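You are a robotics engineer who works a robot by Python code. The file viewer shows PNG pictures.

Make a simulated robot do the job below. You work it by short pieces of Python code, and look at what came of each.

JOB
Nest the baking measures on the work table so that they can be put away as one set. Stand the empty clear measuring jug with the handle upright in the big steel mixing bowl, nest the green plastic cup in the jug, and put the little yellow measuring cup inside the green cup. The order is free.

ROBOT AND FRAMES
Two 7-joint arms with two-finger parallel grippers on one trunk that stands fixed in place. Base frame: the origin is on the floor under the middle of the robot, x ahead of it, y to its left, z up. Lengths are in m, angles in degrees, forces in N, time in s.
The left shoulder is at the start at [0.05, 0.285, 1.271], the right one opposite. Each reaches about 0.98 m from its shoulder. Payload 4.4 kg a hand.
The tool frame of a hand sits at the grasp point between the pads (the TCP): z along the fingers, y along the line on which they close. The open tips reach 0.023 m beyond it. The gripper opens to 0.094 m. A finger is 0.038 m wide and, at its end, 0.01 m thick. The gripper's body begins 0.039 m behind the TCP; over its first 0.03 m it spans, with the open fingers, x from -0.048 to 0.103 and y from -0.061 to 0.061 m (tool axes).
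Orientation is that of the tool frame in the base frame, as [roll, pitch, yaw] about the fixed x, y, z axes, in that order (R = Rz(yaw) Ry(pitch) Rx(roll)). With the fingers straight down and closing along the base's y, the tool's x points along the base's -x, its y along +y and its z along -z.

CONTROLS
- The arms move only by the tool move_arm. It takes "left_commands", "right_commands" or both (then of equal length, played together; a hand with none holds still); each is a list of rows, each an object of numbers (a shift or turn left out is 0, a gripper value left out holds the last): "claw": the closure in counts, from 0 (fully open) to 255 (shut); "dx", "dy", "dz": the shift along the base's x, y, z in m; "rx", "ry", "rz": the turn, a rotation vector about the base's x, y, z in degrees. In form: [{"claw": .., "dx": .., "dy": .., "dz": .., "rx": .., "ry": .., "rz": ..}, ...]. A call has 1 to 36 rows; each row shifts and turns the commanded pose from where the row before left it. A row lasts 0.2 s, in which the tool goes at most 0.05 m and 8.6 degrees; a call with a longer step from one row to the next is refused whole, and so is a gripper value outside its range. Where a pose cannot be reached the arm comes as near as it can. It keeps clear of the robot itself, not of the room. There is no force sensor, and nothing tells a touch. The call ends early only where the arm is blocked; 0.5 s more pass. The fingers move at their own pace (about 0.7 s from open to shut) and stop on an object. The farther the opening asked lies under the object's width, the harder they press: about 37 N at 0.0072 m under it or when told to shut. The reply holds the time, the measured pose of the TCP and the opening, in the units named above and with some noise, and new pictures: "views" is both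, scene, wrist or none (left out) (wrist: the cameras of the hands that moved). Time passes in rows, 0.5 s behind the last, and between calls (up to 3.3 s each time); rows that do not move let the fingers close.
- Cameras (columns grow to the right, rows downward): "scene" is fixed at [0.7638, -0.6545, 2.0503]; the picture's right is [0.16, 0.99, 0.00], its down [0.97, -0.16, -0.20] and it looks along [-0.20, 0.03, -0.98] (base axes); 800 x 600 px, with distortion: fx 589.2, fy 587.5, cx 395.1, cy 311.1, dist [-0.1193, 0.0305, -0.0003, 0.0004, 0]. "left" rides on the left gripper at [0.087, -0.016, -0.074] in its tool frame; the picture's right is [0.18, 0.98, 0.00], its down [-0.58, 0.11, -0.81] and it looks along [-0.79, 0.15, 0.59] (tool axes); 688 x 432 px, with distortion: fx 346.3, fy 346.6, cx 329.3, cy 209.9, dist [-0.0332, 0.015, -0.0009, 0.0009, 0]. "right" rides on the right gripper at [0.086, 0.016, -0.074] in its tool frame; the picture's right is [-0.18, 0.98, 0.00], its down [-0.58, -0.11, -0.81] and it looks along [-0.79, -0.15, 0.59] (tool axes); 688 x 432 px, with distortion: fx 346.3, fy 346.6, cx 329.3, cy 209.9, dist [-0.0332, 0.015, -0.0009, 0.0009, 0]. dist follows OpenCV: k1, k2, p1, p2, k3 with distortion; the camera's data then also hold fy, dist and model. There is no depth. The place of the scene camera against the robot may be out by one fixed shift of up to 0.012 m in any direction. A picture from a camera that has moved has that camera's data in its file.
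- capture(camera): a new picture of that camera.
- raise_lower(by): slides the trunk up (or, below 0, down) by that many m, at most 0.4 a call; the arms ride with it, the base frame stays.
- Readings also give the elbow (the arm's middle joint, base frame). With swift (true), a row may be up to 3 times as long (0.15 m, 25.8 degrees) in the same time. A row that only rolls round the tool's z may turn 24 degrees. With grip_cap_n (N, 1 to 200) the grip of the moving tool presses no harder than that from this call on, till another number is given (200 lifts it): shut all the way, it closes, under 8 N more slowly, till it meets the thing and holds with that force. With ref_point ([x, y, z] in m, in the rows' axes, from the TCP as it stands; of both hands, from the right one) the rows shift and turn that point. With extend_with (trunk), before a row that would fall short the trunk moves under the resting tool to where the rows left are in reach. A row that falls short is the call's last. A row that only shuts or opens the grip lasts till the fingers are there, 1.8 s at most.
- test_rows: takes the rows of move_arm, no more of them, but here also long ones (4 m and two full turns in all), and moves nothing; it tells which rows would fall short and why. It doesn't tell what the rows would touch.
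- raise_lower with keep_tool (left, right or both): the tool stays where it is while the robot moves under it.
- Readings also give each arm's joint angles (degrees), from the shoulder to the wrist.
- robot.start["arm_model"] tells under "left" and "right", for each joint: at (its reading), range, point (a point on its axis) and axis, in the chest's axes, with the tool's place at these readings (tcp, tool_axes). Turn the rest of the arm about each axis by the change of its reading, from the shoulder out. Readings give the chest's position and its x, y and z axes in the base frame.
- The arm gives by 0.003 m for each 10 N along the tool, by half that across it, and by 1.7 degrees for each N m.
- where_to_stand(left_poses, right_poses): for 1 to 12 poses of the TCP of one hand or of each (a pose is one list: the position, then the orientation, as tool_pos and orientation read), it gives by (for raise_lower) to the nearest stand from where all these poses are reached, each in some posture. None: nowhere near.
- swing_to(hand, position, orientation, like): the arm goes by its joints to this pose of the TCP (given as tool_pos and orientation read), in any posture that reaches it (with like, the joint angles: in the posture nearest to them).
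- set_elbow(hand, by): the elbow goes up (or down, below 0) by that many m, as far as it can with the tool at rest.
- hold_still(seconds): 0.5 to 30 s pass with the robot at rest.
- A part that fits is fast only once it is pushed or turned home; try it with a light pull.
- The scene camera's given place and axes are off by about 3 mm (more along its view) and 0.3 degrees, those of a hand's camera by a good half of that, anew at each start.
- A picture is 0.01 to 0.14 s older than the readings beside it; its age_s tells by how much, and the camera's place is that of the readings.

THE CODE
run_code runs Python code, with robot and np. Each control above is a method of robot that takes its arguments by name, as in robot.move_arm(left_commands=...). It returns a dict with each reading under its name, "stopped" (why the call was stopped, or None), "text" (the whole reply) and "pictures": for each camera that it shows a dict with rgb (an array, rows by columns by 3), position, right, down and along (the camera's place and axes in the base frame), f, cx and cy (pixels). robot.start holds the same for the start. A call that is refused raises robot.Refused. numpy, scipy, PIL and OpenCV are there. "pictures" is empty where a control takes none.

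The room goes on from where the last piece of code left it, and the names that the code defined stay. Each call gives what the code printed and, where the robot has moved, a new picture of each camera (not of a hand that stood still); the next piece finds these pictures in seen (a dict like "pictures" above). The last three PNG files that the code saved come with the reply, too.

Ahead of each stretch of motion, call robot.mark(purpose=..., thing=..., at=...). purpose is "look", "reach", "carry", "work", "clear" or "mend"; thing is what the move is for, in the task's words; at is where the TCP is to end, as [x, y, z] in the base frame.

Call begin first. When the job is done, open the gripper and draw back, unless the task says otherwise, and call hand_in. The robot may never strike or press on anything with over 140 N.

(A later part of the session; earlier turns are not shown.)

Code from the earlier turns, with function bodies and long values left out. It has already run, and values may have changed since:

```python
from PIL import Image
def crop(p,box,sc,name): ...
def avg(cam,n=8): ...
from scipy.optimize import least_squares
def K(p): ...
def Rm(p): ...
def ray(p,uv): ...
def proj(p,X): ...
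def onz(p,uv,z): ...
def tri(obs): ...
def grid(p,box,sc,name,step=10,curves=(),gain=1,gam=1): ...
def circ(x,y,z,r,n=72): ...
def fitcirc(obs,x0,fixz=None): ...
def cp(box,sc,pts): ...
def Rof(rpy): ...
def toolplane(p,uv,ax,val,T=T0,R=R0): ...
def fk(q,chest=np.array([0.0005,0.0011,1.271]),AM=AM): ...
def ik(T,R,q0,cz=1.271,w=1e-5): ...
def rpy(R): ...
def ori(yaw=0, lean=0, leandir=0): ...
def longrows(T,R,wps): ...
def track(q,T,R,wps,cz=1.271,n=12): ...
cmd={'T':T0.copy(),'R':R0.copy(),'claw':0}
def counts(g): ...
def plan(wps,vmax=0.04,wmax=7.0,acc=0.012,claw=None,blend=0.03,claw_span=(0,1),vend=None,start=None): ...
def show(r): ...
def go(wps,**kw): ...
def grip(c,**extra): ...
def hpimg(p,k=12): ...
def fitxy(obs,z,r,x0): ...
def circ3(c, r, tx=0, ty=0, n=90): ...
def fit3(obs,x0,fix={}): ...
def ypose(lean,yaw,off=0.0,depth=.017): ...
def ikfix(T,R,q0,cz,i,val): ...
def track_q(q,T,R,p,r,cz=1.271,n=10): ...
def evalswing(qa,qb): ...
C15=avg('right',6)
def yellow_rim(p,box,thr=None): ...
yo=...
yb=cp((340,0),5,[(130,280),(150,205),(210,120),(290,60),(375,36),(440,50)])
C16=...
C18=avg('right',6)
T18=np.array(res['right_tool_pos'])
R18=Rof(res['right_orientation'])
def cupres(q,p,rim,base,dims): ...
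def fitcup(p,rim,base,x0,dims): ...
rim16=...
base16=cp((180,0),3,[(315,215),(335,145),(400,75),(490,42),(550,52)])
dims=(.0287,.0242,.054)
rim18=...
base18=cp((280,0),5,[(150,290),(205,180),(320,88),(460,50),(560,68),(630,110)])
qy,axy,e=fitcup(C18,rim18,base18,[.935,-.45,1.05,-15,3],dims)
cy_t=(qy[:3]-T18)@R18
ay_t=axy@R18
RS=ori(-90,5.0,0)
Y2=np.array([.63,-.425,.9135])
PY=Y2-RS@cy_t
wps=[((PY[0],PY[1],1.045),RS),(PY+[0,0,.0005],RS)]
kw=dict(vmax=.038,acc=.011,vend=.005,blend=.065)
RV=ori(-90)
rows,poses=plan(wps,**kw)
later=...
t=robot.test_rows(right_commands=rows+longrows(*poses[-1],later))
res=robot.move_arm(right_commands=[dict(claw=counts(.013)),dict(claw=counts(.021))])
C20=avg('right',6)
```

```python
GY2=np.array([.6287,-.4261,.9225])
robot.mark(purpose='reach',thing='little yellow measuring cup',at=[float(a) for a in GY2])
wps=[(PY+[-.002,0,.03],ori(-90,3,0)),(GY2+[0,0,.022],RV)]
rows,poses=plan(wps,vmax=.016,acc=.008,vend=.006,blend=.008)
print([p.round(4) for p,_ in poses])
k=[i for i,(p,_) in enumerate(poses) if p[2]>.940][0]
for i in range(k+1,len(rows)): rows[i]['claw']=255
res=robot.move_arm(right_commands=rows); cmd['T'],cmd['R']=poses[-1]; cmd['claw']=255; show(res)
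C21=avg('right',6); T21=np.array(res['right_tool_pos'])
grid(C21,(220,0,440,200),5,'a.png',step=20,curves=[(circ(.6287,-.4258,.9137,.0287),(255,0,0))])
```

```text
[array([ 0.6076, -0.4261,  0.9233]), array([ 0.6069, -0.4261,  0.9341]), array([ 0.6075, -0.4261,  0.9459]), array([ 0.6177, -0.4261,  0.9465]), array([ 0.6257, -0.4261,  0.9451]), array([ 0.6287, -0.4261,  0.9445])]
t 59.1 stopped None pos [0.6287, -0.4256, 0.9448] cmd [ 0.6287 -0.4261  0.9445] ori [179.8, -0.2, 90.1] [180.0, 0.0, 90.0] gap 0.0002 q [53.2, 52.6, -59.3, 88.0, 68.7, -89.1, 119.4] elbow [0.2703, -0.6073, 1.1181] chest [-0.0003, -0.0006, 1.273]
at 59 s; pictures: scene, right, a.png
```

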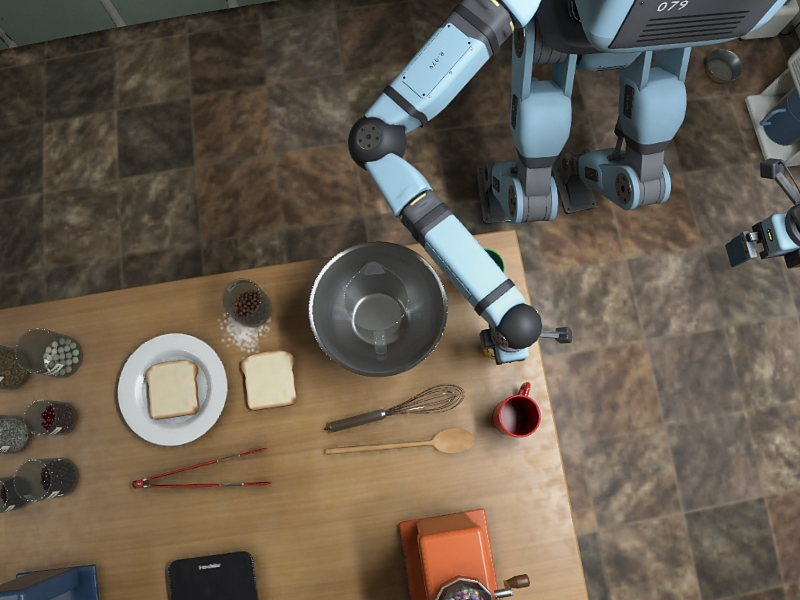

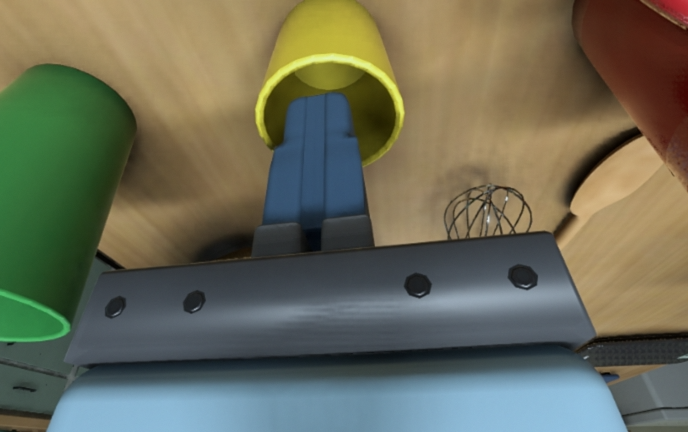

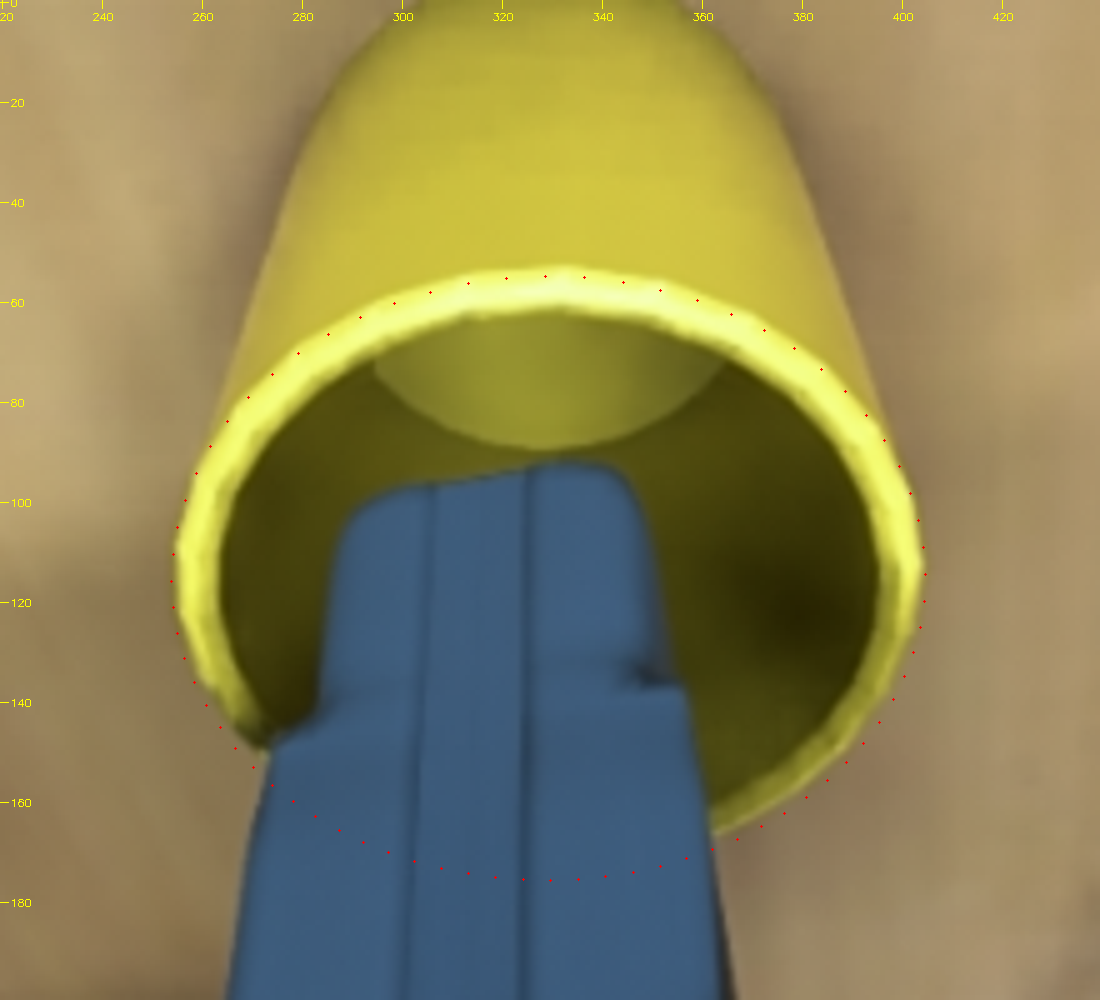

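```python
GY2=np.array([.6287,-.4258,.9218])
robot.mark(purpose='reach',thing='little yellow measuring cup',at=[float(a) for a in GY2])
rows,poses=plan([(GY2,RV)],acc=.006,vend=.004)
rows+=[dict(claw=counts(.008)),dict(claw=counts(.016))]
res=robot.move_arm(right_commands=rows); cmd['T'],cmd['R']=poses[-1]; cmd['claw']=counts(.016); show(res)
C22=avg('right',6); T22=np.array(res['right_tool_pos']); R22=Rof(res['right_orientation'])
grid(C22,(220,0,440,220),5,'a.png',step=20,curves=[(circ(.6287,-.4258,.9137,.0287),(255,0,0))])
```

```text
t 61.2 stopped None pos [0.6283, -0.4273, 0.9229] cmd [ 0.6287 -0.4258  0.9218] ori [179.8, -0.3, 90.1] [-180.0, 0.0, 90.0] gap 0.012 q [51.7, 51.9, -59.6, 86.7, 67.7, -87.1, 118.9] elbow [0.2675, -0.6031, 1.1083] chest [-0.0003, -0.0006, 1.273]
at 61 s; pictures: scene, right, a.png
```

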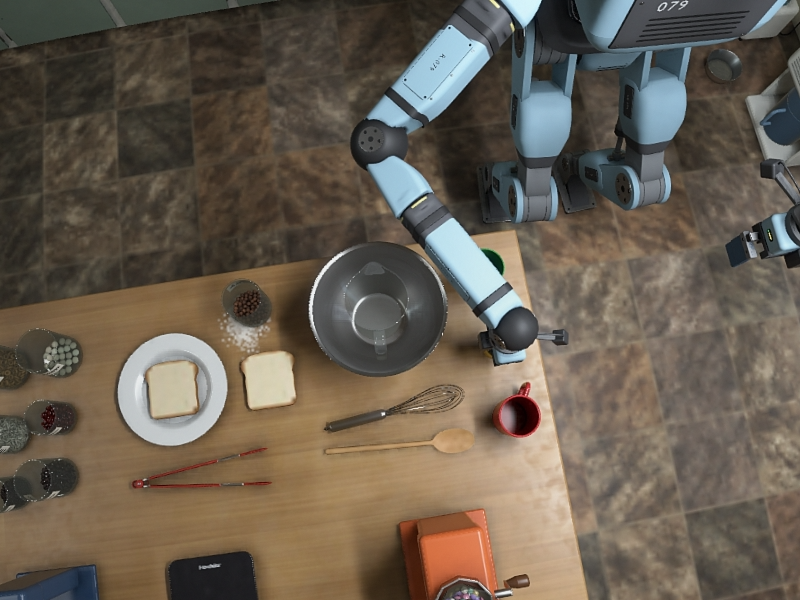

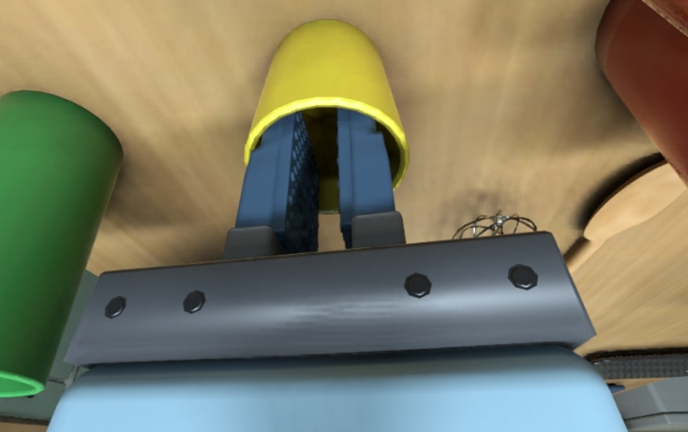

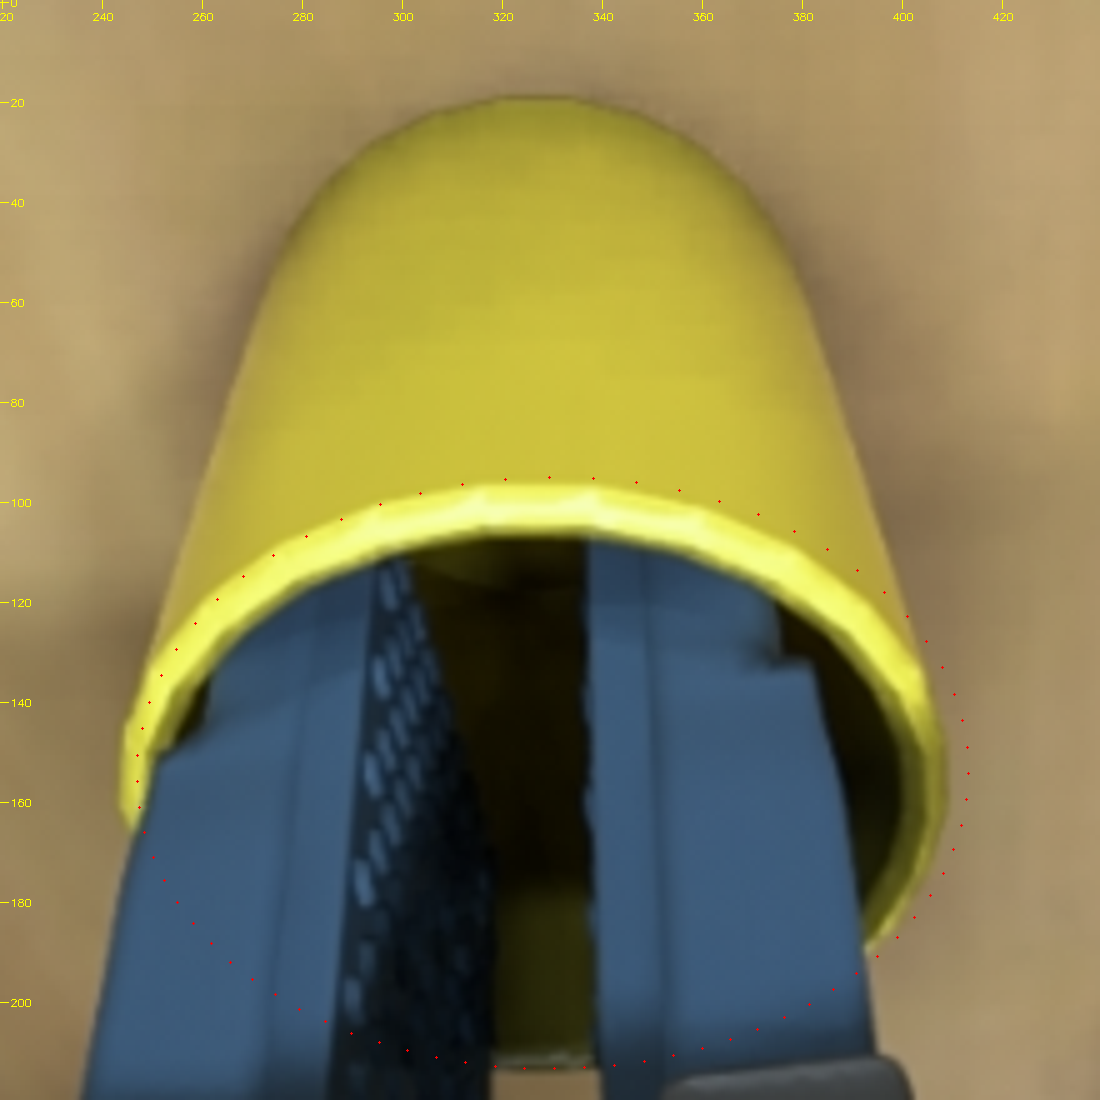

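```python
Gc=np.array([.483,-.4365,.974])
robot.mark(purpose='carry',thing='little yellow measuring cup',at=[.483,-.437,.94])
res=go([((GY2[0],GY2[1],1.062),RV),((Gc[0],Gc[1]-.0005,1.056),RV)],vmax=.032,acc=.009,vend=.007,blend=.05)
C23=avg('right',6); T23=np.array(res['right_tool_pos']); R23=Rof(res['right_orientation'])
grid(C23,(200,0,460,220),4,'a.png',step=20,curves=[(circ(*Gc,.038),(255,0,0))])
grid(C21,(0,40,160,360),3,'b.png',step=20,curves=[(circ(*Gc,.038),(255,0,0)),(circ(Gc[0],Gc[1],.86,.029),(0,0,255))])
```

```text
13 rows
t 64.3 stopped None pos [0.4827, -0.4364, 1.0552] cmd [ 0.483 -0.437  1.056] ori [179.8, -0.3, 90.1] [-180.0, 0.0, 90.0] gap 0.0124 q [49.7, 72.6, -51.7, 117.4, 79.8, -94.3, 130.3] elbow [0.1644, -0.6803, 1.1934] chest [0.0002, -0.0003, 1.2709]
at 64 s; pictures: scene, right, a.png, b.png
```

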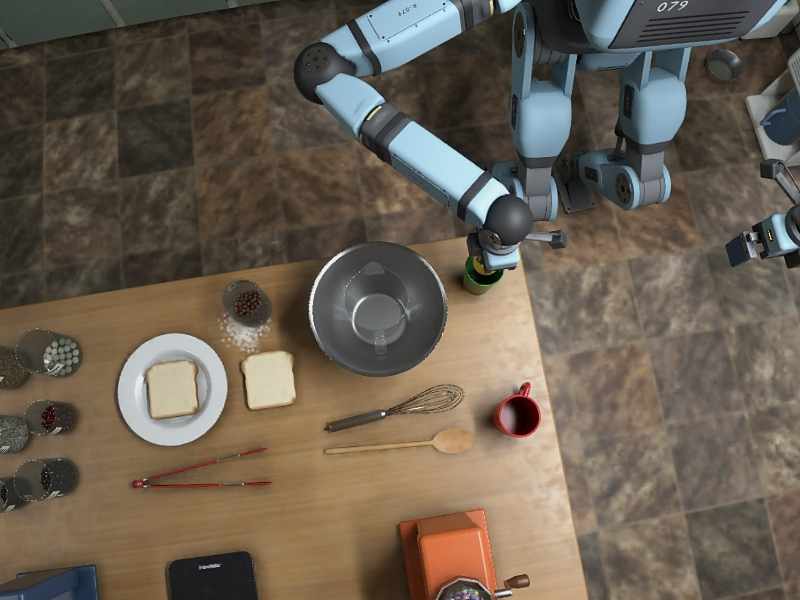

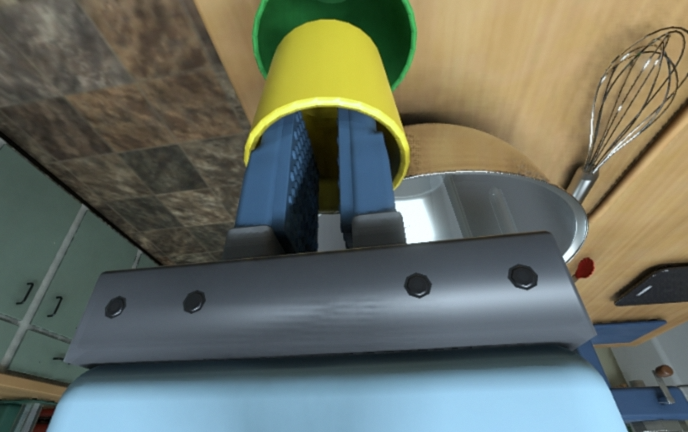

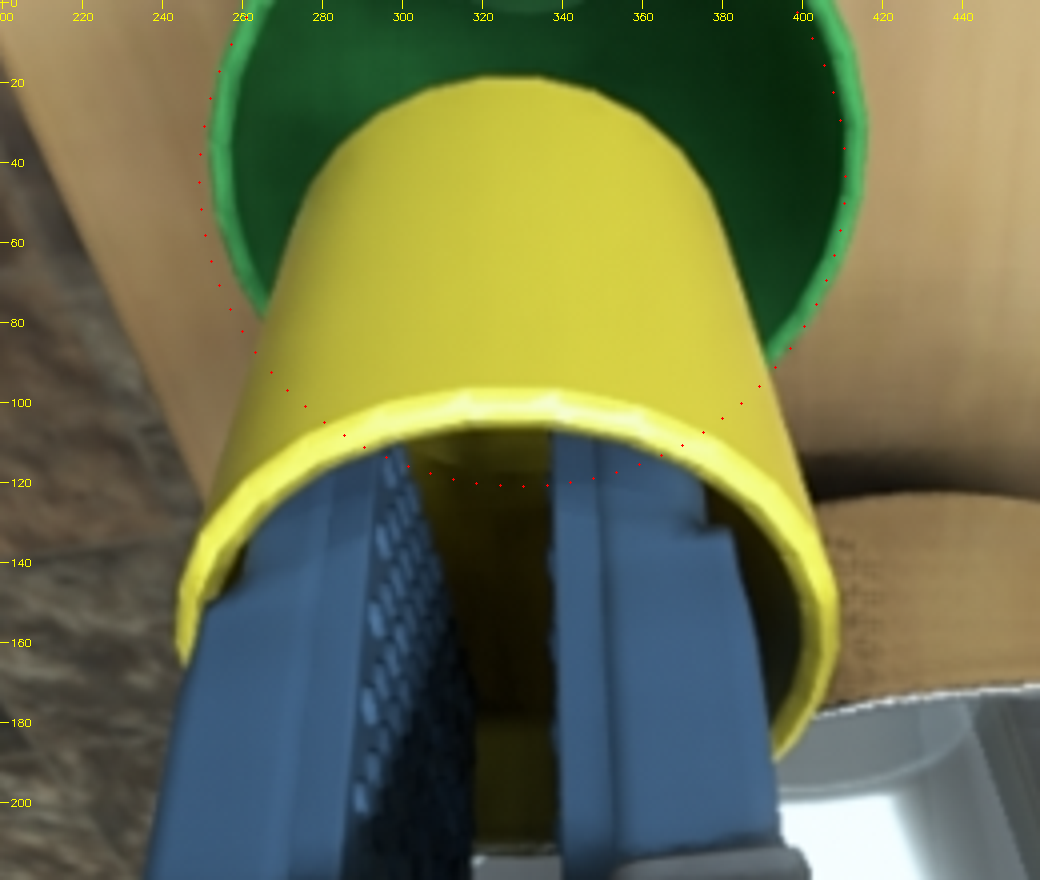

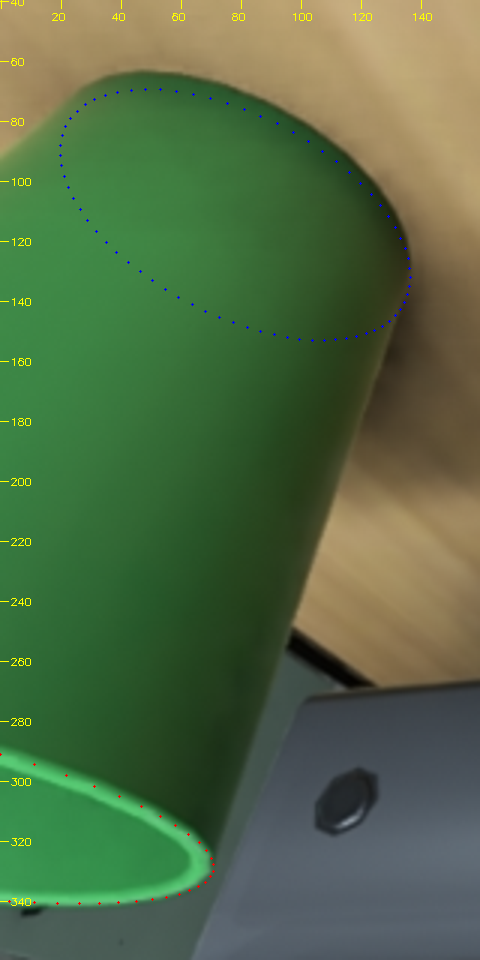

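```python
go23=cp((200,0),4,[(208,160),(222,60),(250,2),(222,245),(262,315),(868,130),(853,45),(830,2),(855,225),(820,310),(772,368)])
gi23=cp((200,0),4,[(230,160),(243,70),(275,2),(240,230),(272,295),(846,130),(833,55),(805,2),(835,220),(800,300),(765,347)])
go21=cp((0,40),3,[(2,748),(100,778),(180,815),(213,862),(190,890),(100,905),(2,904)])
g=fitcirc([(C23,go23),(C21,go21)],[.483,-.436,.974,.038]); print('green outer',g)
print('at z',fitcirc([(C23,go23)],[.483,-.436,.974,.038],.974),fitcirc([(C23,gi23)],[.483,-.436,.974,.038],.974))
rim23=cp((200,0),4,[(176,620),(200,535),(320,430),(465,388),(560,388),(690,425),(800,505),(839,600),(832,680),(790,748),(520,853)])
base23=cp((200,0),4,[(310,190),(380,112),(480,76),(545,77),(640,113),(708,190)])
qy,axy,e=fitcup(C23,rim23,base23,[.483,-.437,1.047,0,0],dims); print(qy.round(4),axy.round(3),e,'base',(qy[:3]-.054*axy).round(4),'TCP',T23)
print('yellow rim in tool',((qy[:3]-T23)@R23).round(4))
```

```text
green outer (array([ 0.4853, -0.4344,  0.9744,  0.0385]), 1.76)
at z (array([ 0.4854, -0.4334,  0.974 ,  0.038 ]), 0.48) (array([ 0.4855, -0.4328,  0.974 ,  0.0354]), 0.35)
[ 0.4818 -0.4351  1.0462 -0.1133 -1.3586] [-0.002 -0.024  1.   ] 0.13728077813639017 base [ 0.482  -0.4338  0.9922] TCP [ 0.4827 -0.4364  1.0552]
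yellow rim in tool [ 0.0013 -0.0009  0.009 ]
at 64 s; pictures: none, as the robot has not moved
```

```python
PG=np.array([.4862,-.4358,.941])
robot.mark(purpose='carry',thing='little yellow measuring cup',at=[float(a) for a in PG])
res=go([((PG[0],PG[1],1.035),RV),(PG,RV)],vmax=.02,acc=.007,vend=.004,blend=.01)
C24=avg('right',6); T24=np.array(res['right_tool_pos']); R24=Rof(res['right_orientation'])
grid(C24,(140,0,520,300),3,'a.png',step=20,curves=[(circ(.4854,-.434,.974,.038),(255,0,0))])
```

```text
10 rows
t 66.6 stopped None pos [0.486, -0.4361, 0.9408] cmd [ 0.4862 -0.4358  0.941 ] ori [179.8, -0.3, 90.1] [-180.0, 0.0, 90.0] gap 0.0125 q [42.6, 69.8, -58.5, 112.3, 71.0, -82.8, 129.2] elbow [0.1632, -0.6724, 1.1589] chest [0.0012, 0.0008, 1.2698]
at 67 s; pictures: scene, right, a.png
```

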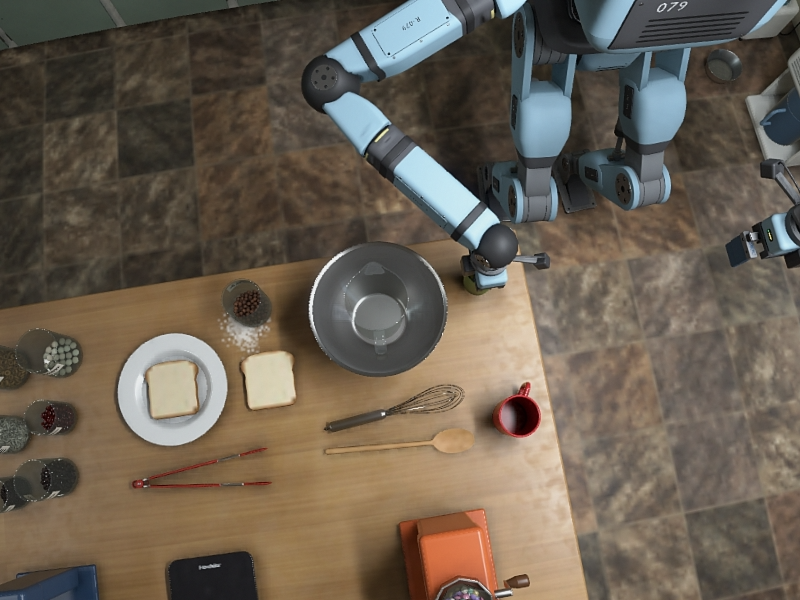

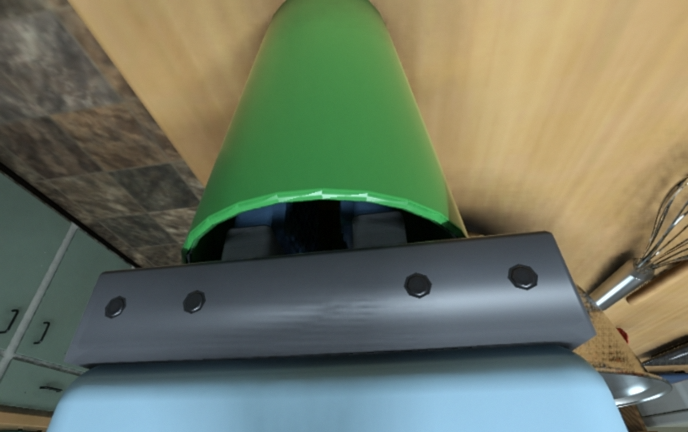

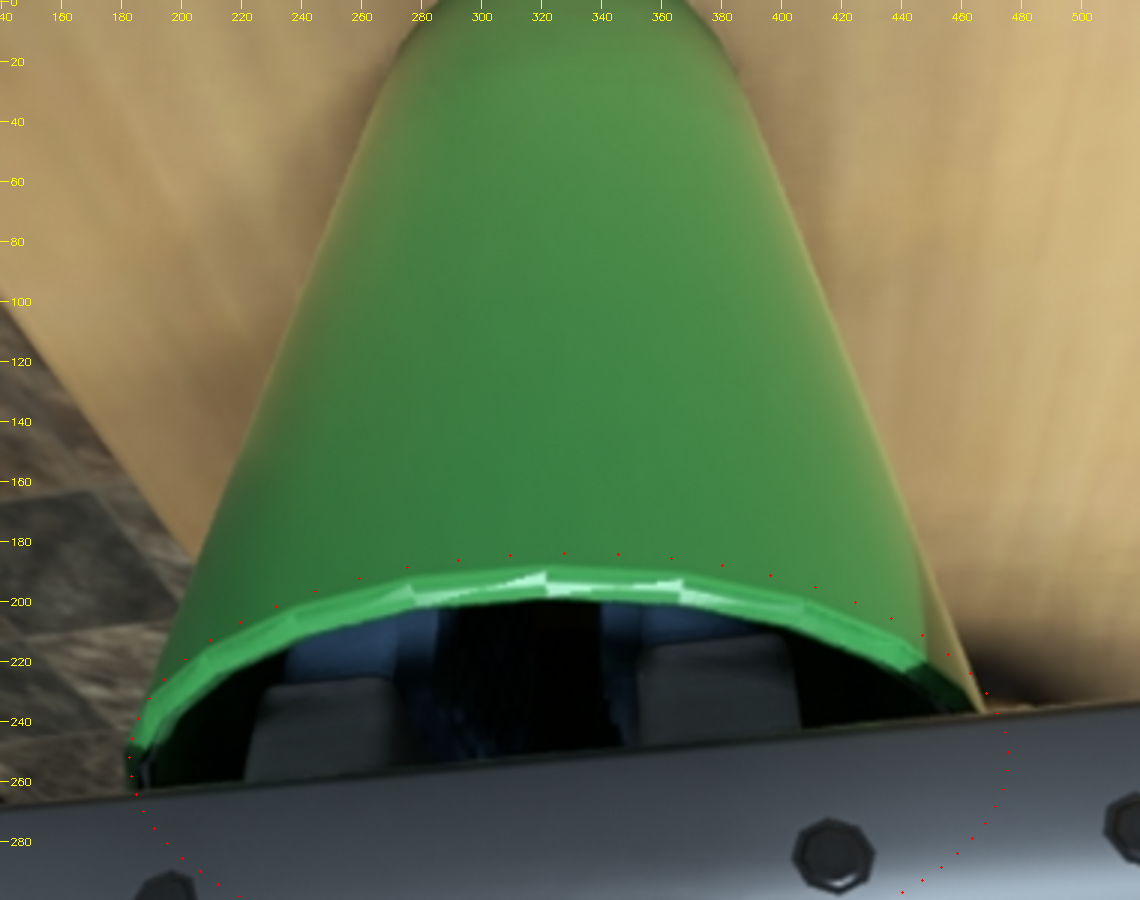

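```python
robot.mark(purpose='clear',thing='little yellow measuring cup',at=[float(a) for a in PG])
res=robot.move_arm(right_commands=[dict(claw=counts(.003))]); cmd['claw']=counts(.003); show(res)
GG=np.array([.4856,-.4362,.979])
robot.mark(purpose='reach',thing='green plastic cup',at=[float(a) for a in GG])
res=go([(GG,RV)],acc=.007,vend=.006,claw=counts(.026),claw_span=(.6,1))
C25=avg('right',6); A25=avg('scene',4)
grid(C25,(140,0,520,300),3,'a.png',step=20,curves=[(circ(.4854,-.435,.974,.038),(255,0,0))],gain=1.3)
```

```text
t 67.2 stopped None pos [0.4868, -0.4365, 0.9428] cmd [ 0.4862 -0.4358  0.941 ] ori [179.8, -0.3, 90.1] [-180.0, 0.0, 90.0] gap 0.0028 q [42.7, 69.8, -58.4, 112.4, 71.0, -82.9, 129.2] elbow [0.1632, -0.6724, 1.1589] chest [0.0012, 0.0008, 1.2698]
5 rows
t 68.7 stopped None pos [0.4856, -0.4359, 0.9802] cmd [ 0.4856 -0.4362  0.979 ] ori [-179.9, 0.2, 90.0] [-180.0, 0.0, 90.0] gap 0.0259 q [45.0, 70.9, -56.4, 114.4, 73.8, -87.0, 129.6] elbow [0.1671, -0.6747, 1.1673] chest [0.0013, 0.0008, 1.2698]
at 69 s; pictures: scene, right, a.png
```

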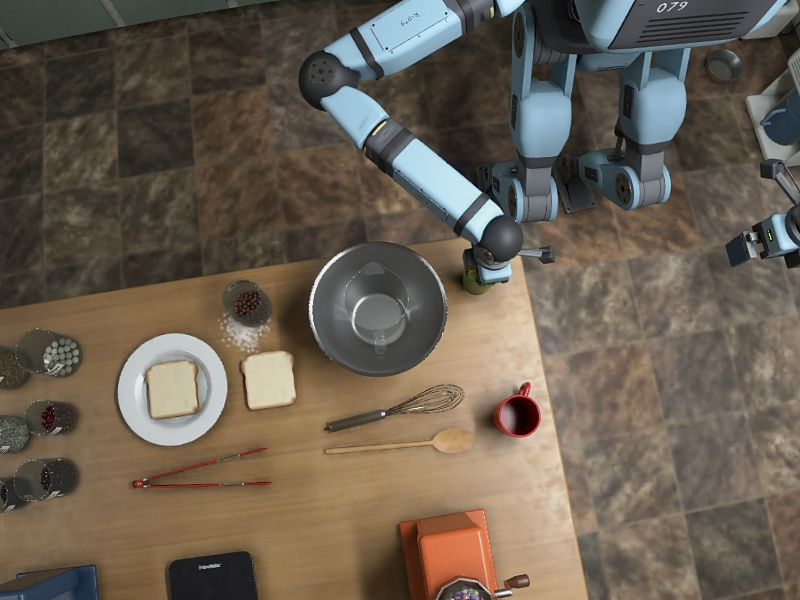

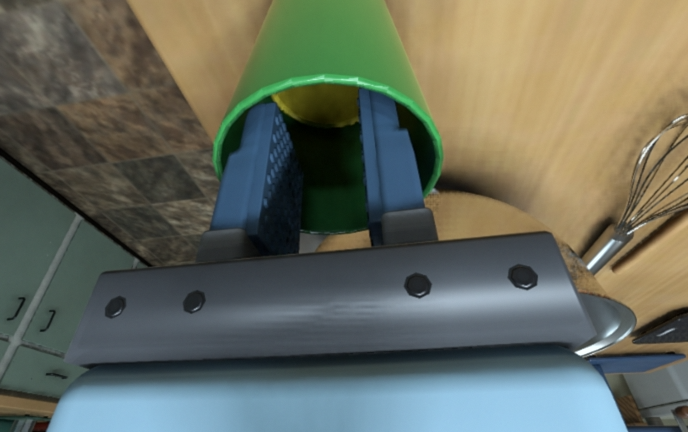

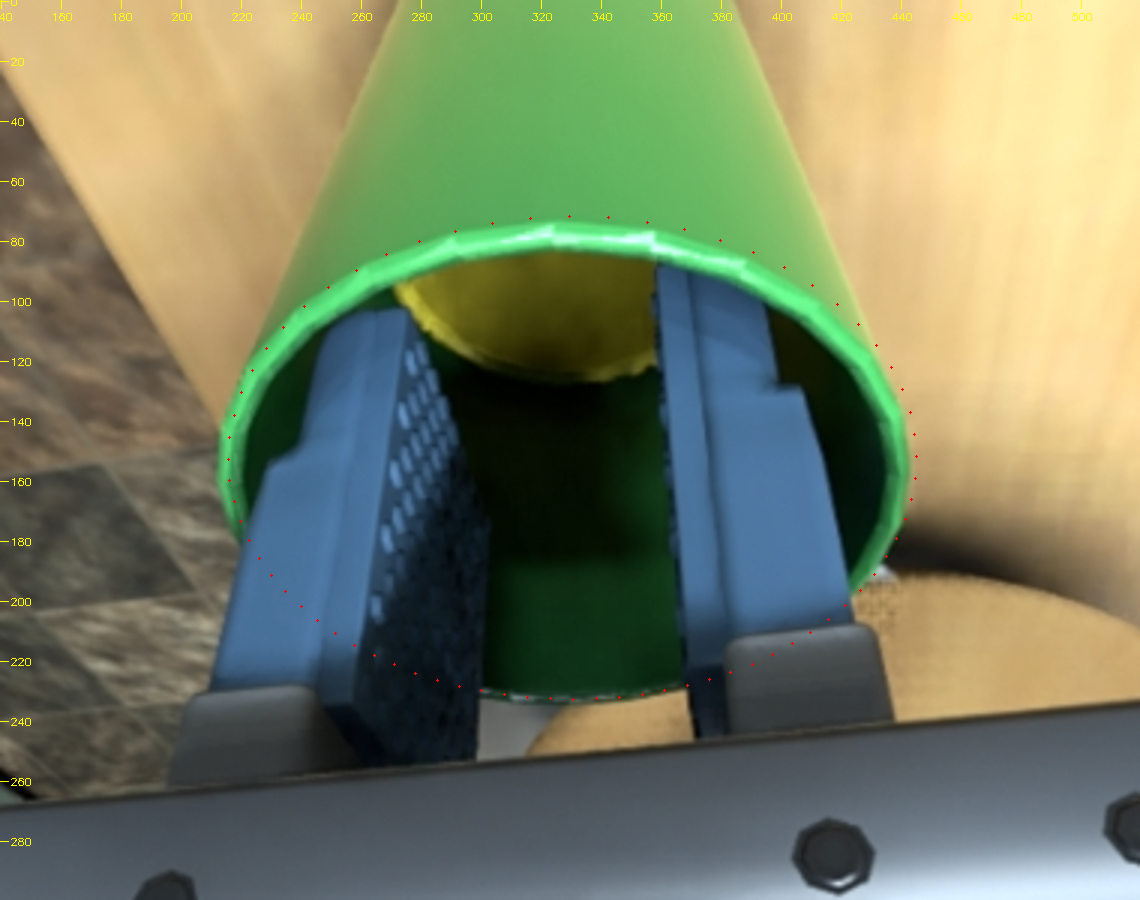

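```python
yy=cp((140,0),3,[(398,295),(440,342),(510,372),(580,382),(650,374)])
for z in (.912,.917,.922,.93): print(z,np.hypot(*(onz(C25,yy,z)[:,:2]-[.4848,-.4352]).T).round(4))
robot.mark(purpose='reach',thing='green plastic cup',at=[float(a) for a in GG])
res=robot.move_arm(right_commands=[dict(claw=counts(.034)),dict(claw=counts(.042))]); cmd['claw']=counts(.042); show(res)
C26=avg('right',6); T26=np.array(res['right_tool_pos'])
grid(C26,(140,0,520,300),3,'a.png',step=20,curves=[(circ(.4854,-.435,.974,.038),(255,0,0))],gain=1.3)
```

```text
0.912 [0.031  0.032  0.0317 0.0323 0.0335]
0.917 [0.0286 0.0287 0.0276 0.028  0.0296]
0.922 [0.0265 0.0255 0.0236 0.0238 0.0257]
0.93 [0.024  0.0211 0.0174 0.017  0.0197]
t 74.2 stopped None pos [0.4857, -0.4359, 0.9803] cmd [ 0.4856 -0.4362  0.979 ] ori [-179.9, 0.2, 90.0] [-180.0, 0.0, 90.0] gap 0.0374 q [45.1, 70.8, -56.4, 114.3, 73.8, -87.0, 129.6] elbow [0.1671, -0.6746, 1.1682] chest [0.0012, 0.0008, 1.2698]
at 74 s; pictures: scene, right, a.png
```

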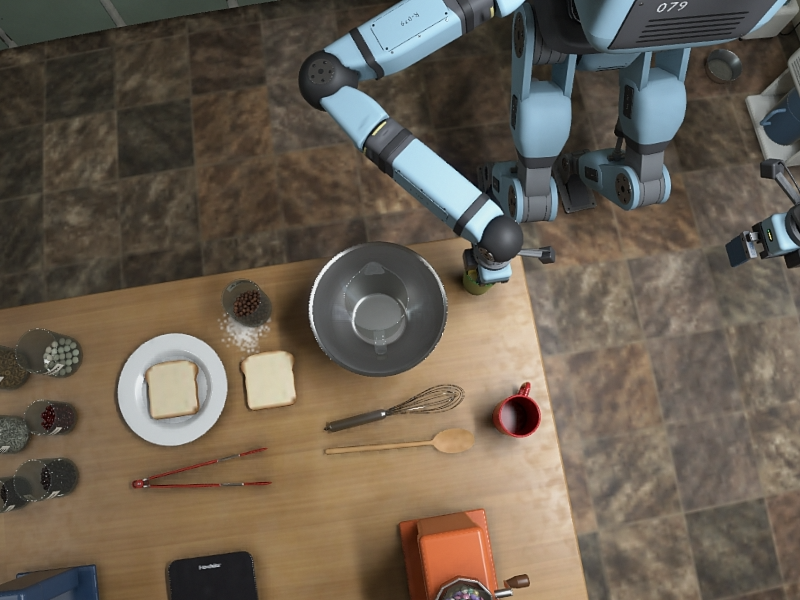

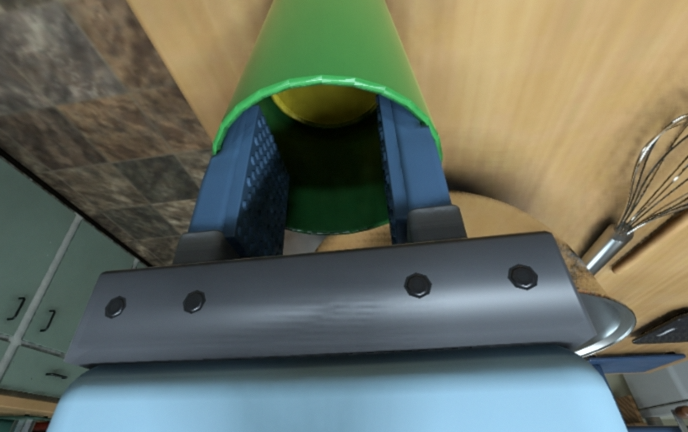

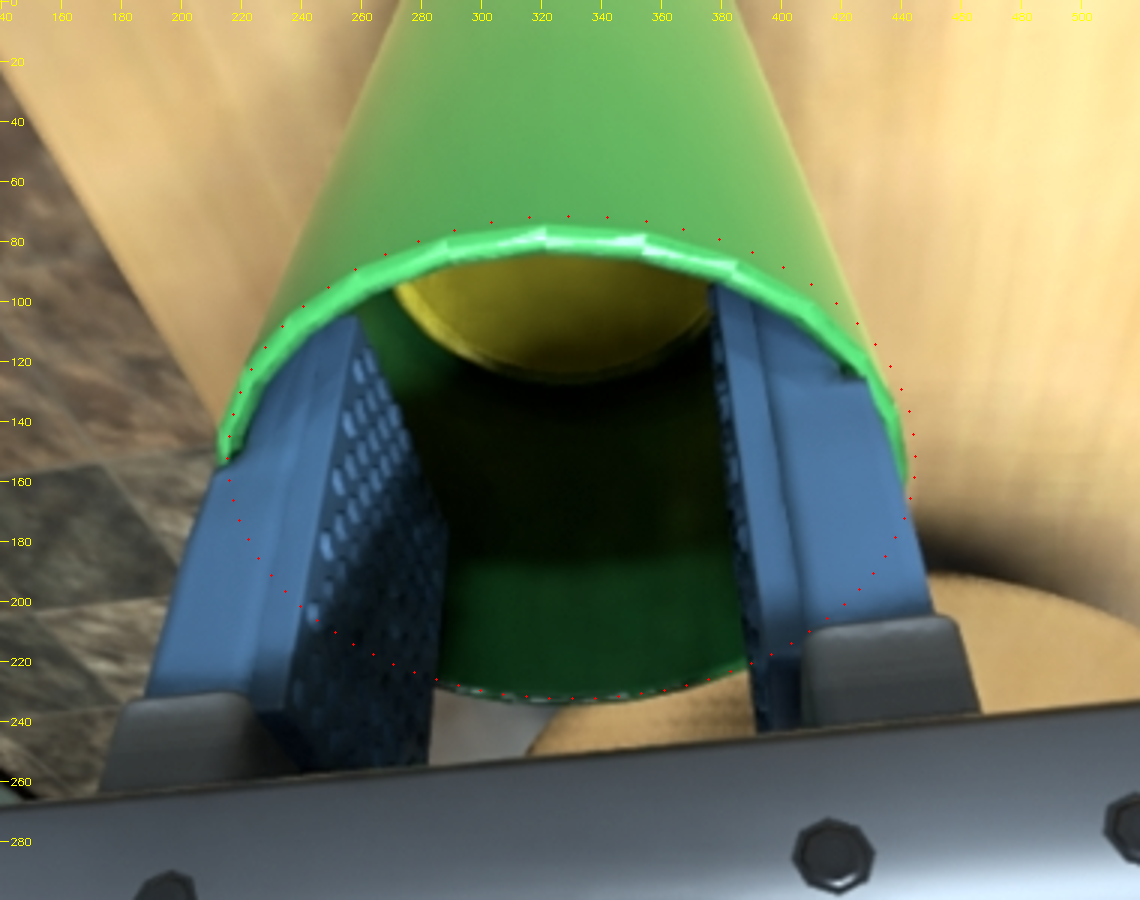

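```python
RG=ori(-90,2.7,0)
PN=np.array([.5222,-.6525,.9875])
wps=[((GG[0],GG[1],1.162),RV),((.5185,-.6525,1.156),RG)]
kw=dict(vmax=.035,acc=.009,vend=.008,blend=.055)
rows,poses=plan(wps,**kw); t=robot.test_rows(right_commands=rows+longrows(*poses[-1],[(PN,RG)])); print(t['text'])
if 'every row' in t['text']:
    robot.mark(purpose='carry',thing='green plastic cup',at=[float(a) for a in PN])
    res=go(wps,**kw)
    C27=avg('right',6); A27=avg('scene',6)
    jr=circ3((.521,-.652,1.011),.0586,-2.8)
    grid(A27,(300,235,460,385),6,'a.png',gain=1.4,curves=[(circ(.5309,-.65,.9842,.1301,150),(0,255,0)),(jr,(255,0,0))])
    grid(C27,(140,0,520,260),3,'b.png',step=20,curves=[(jr,(255,0,0))],gain=1.2)
```

```text
every row is in reach
16 rows
t 77.7 stopped None pos [0.5186, -0.6521, 1.1564] cmd [ 0.5185 -0.6525  1.156 ] ori [177.5, -0.2, 90.2] [177.3, 0.0, 90.0] gap 0.0374 q [55.7, 81.4, -44.7, 93.3, 85.4, -99.1, 99.3] elbow [0.12, -0.6982, 1.2375] chest [0.0007, -0.0002, 1.2715]
at 78 s; pictures: scene, right, a.png, b.png
```

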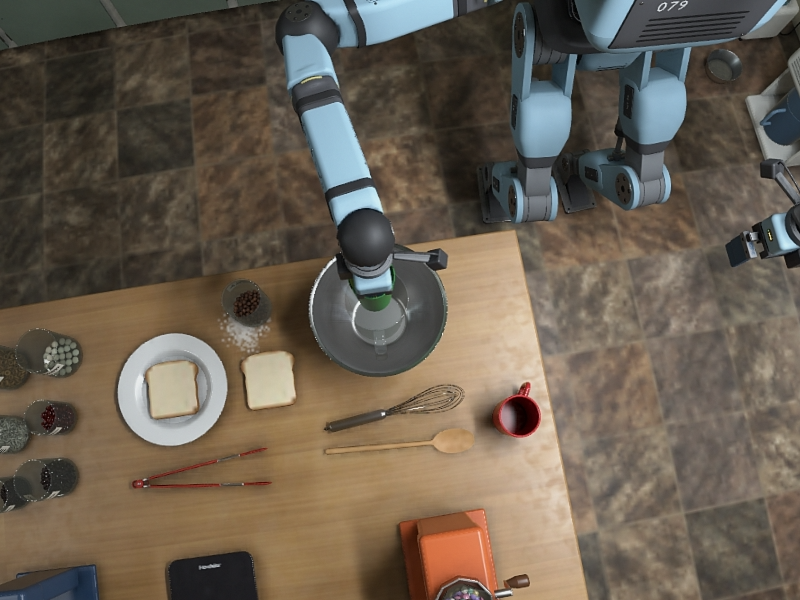

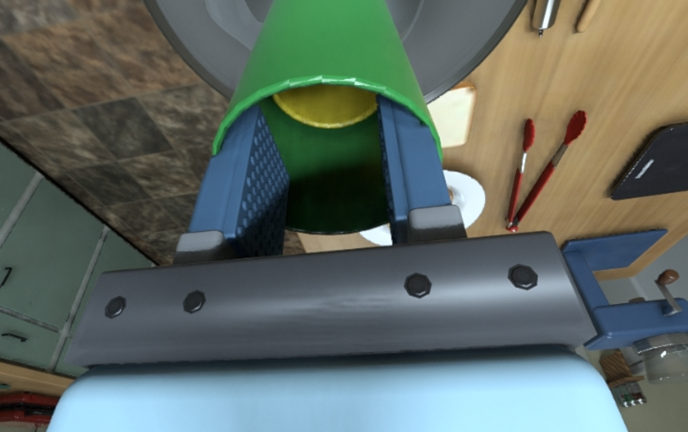

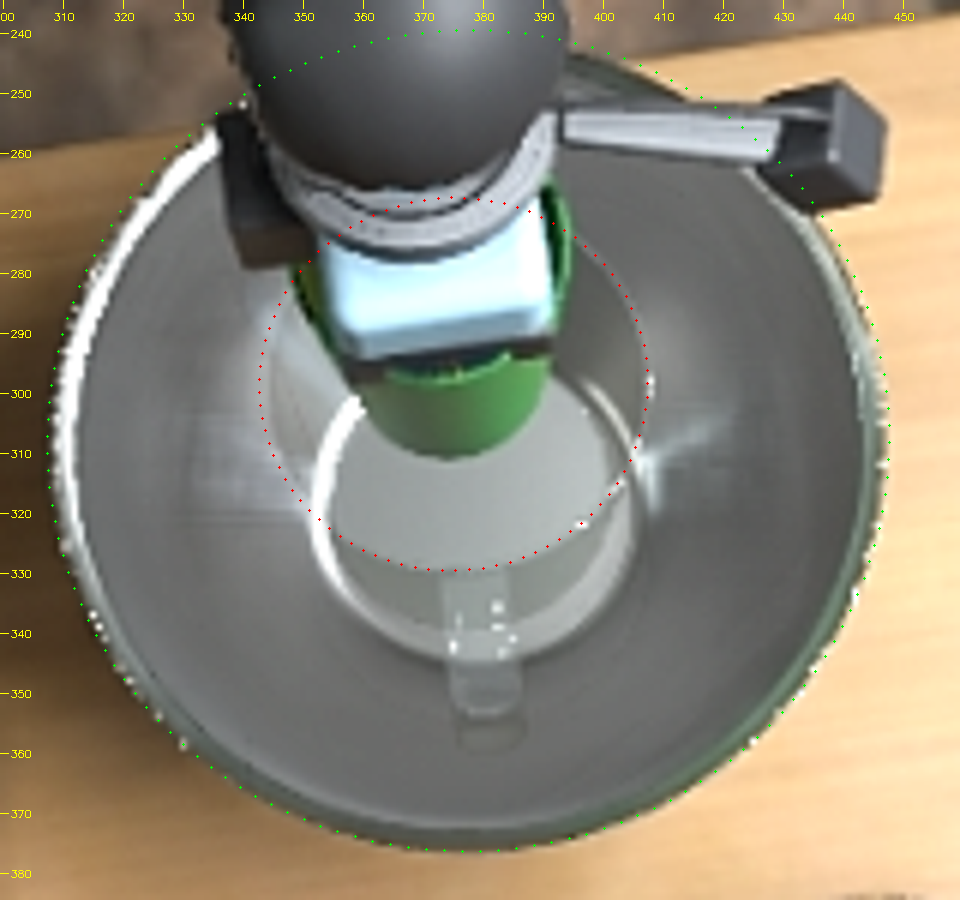

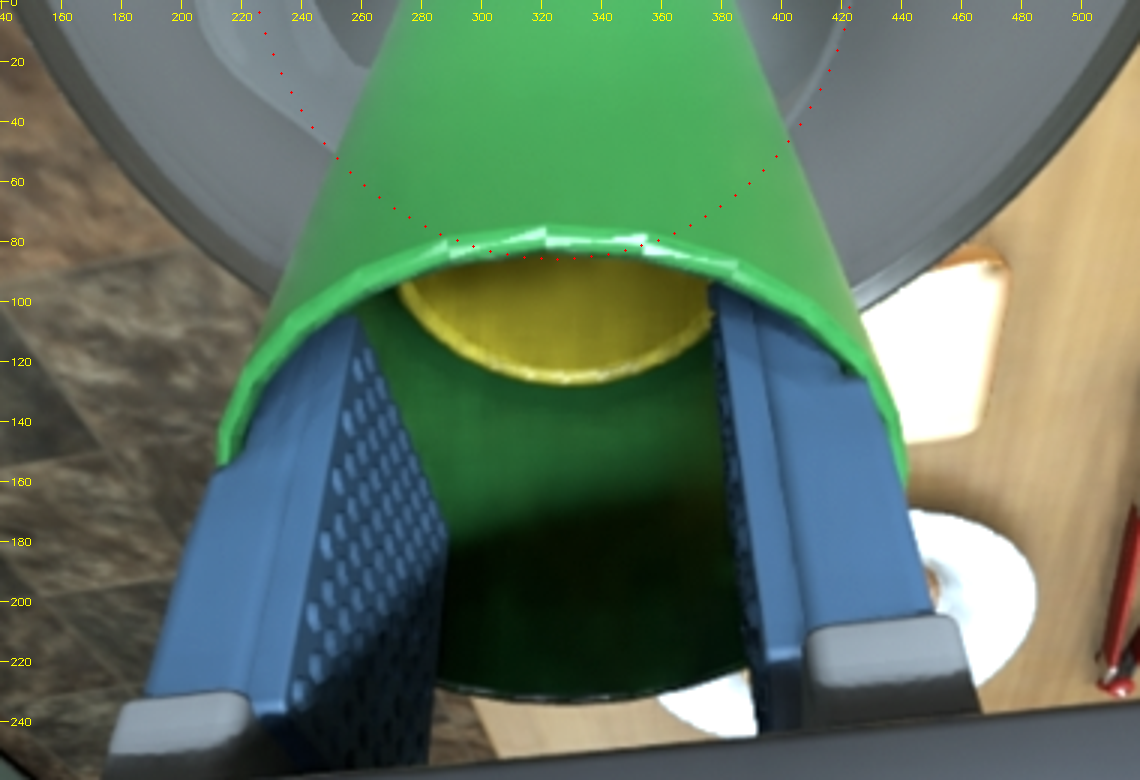

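```python
PN=np.array([.5225,-.6522,.9875])
robot.mark(purpose='carry',thing='green plastic cup',at=[float(a) for a in PN])
res=go([(PN,RG)],vmax=.028,acc=.009,vend=.004)
C28=avg('right',6); A28=avg('scene',6)
grid(A28,(300,235,460,385),6,'a.png',gain=1.4,curves=[(circ(.5309,-.65,.9842,.1301,150),(0,255,0)),(jr,(255,0,0))])
grid(C28,(60,0,600,280),2,'b.png',step=20,curves=[(jr,(255,0,0))],gain=1.2)
```

```text
11 rows
t 80.2 stopped None pos [0.5219, -0.6528, 0.9906] cmd [ 0.5225 -0.6522  0.9875] ori [177.4, 0.0, 90.2] [177.3, 0.0, 90.0] gap 0.0374 q [44.7, 79.8, -54.3, 90.7, 82.1, -78.5, 98.9] elbow [0.1215, -0.6952, 1.2151] chest [0.0005, 0.0006, 1.2708]
at 80 s; pictures: scene, right, a.png, b.png
```

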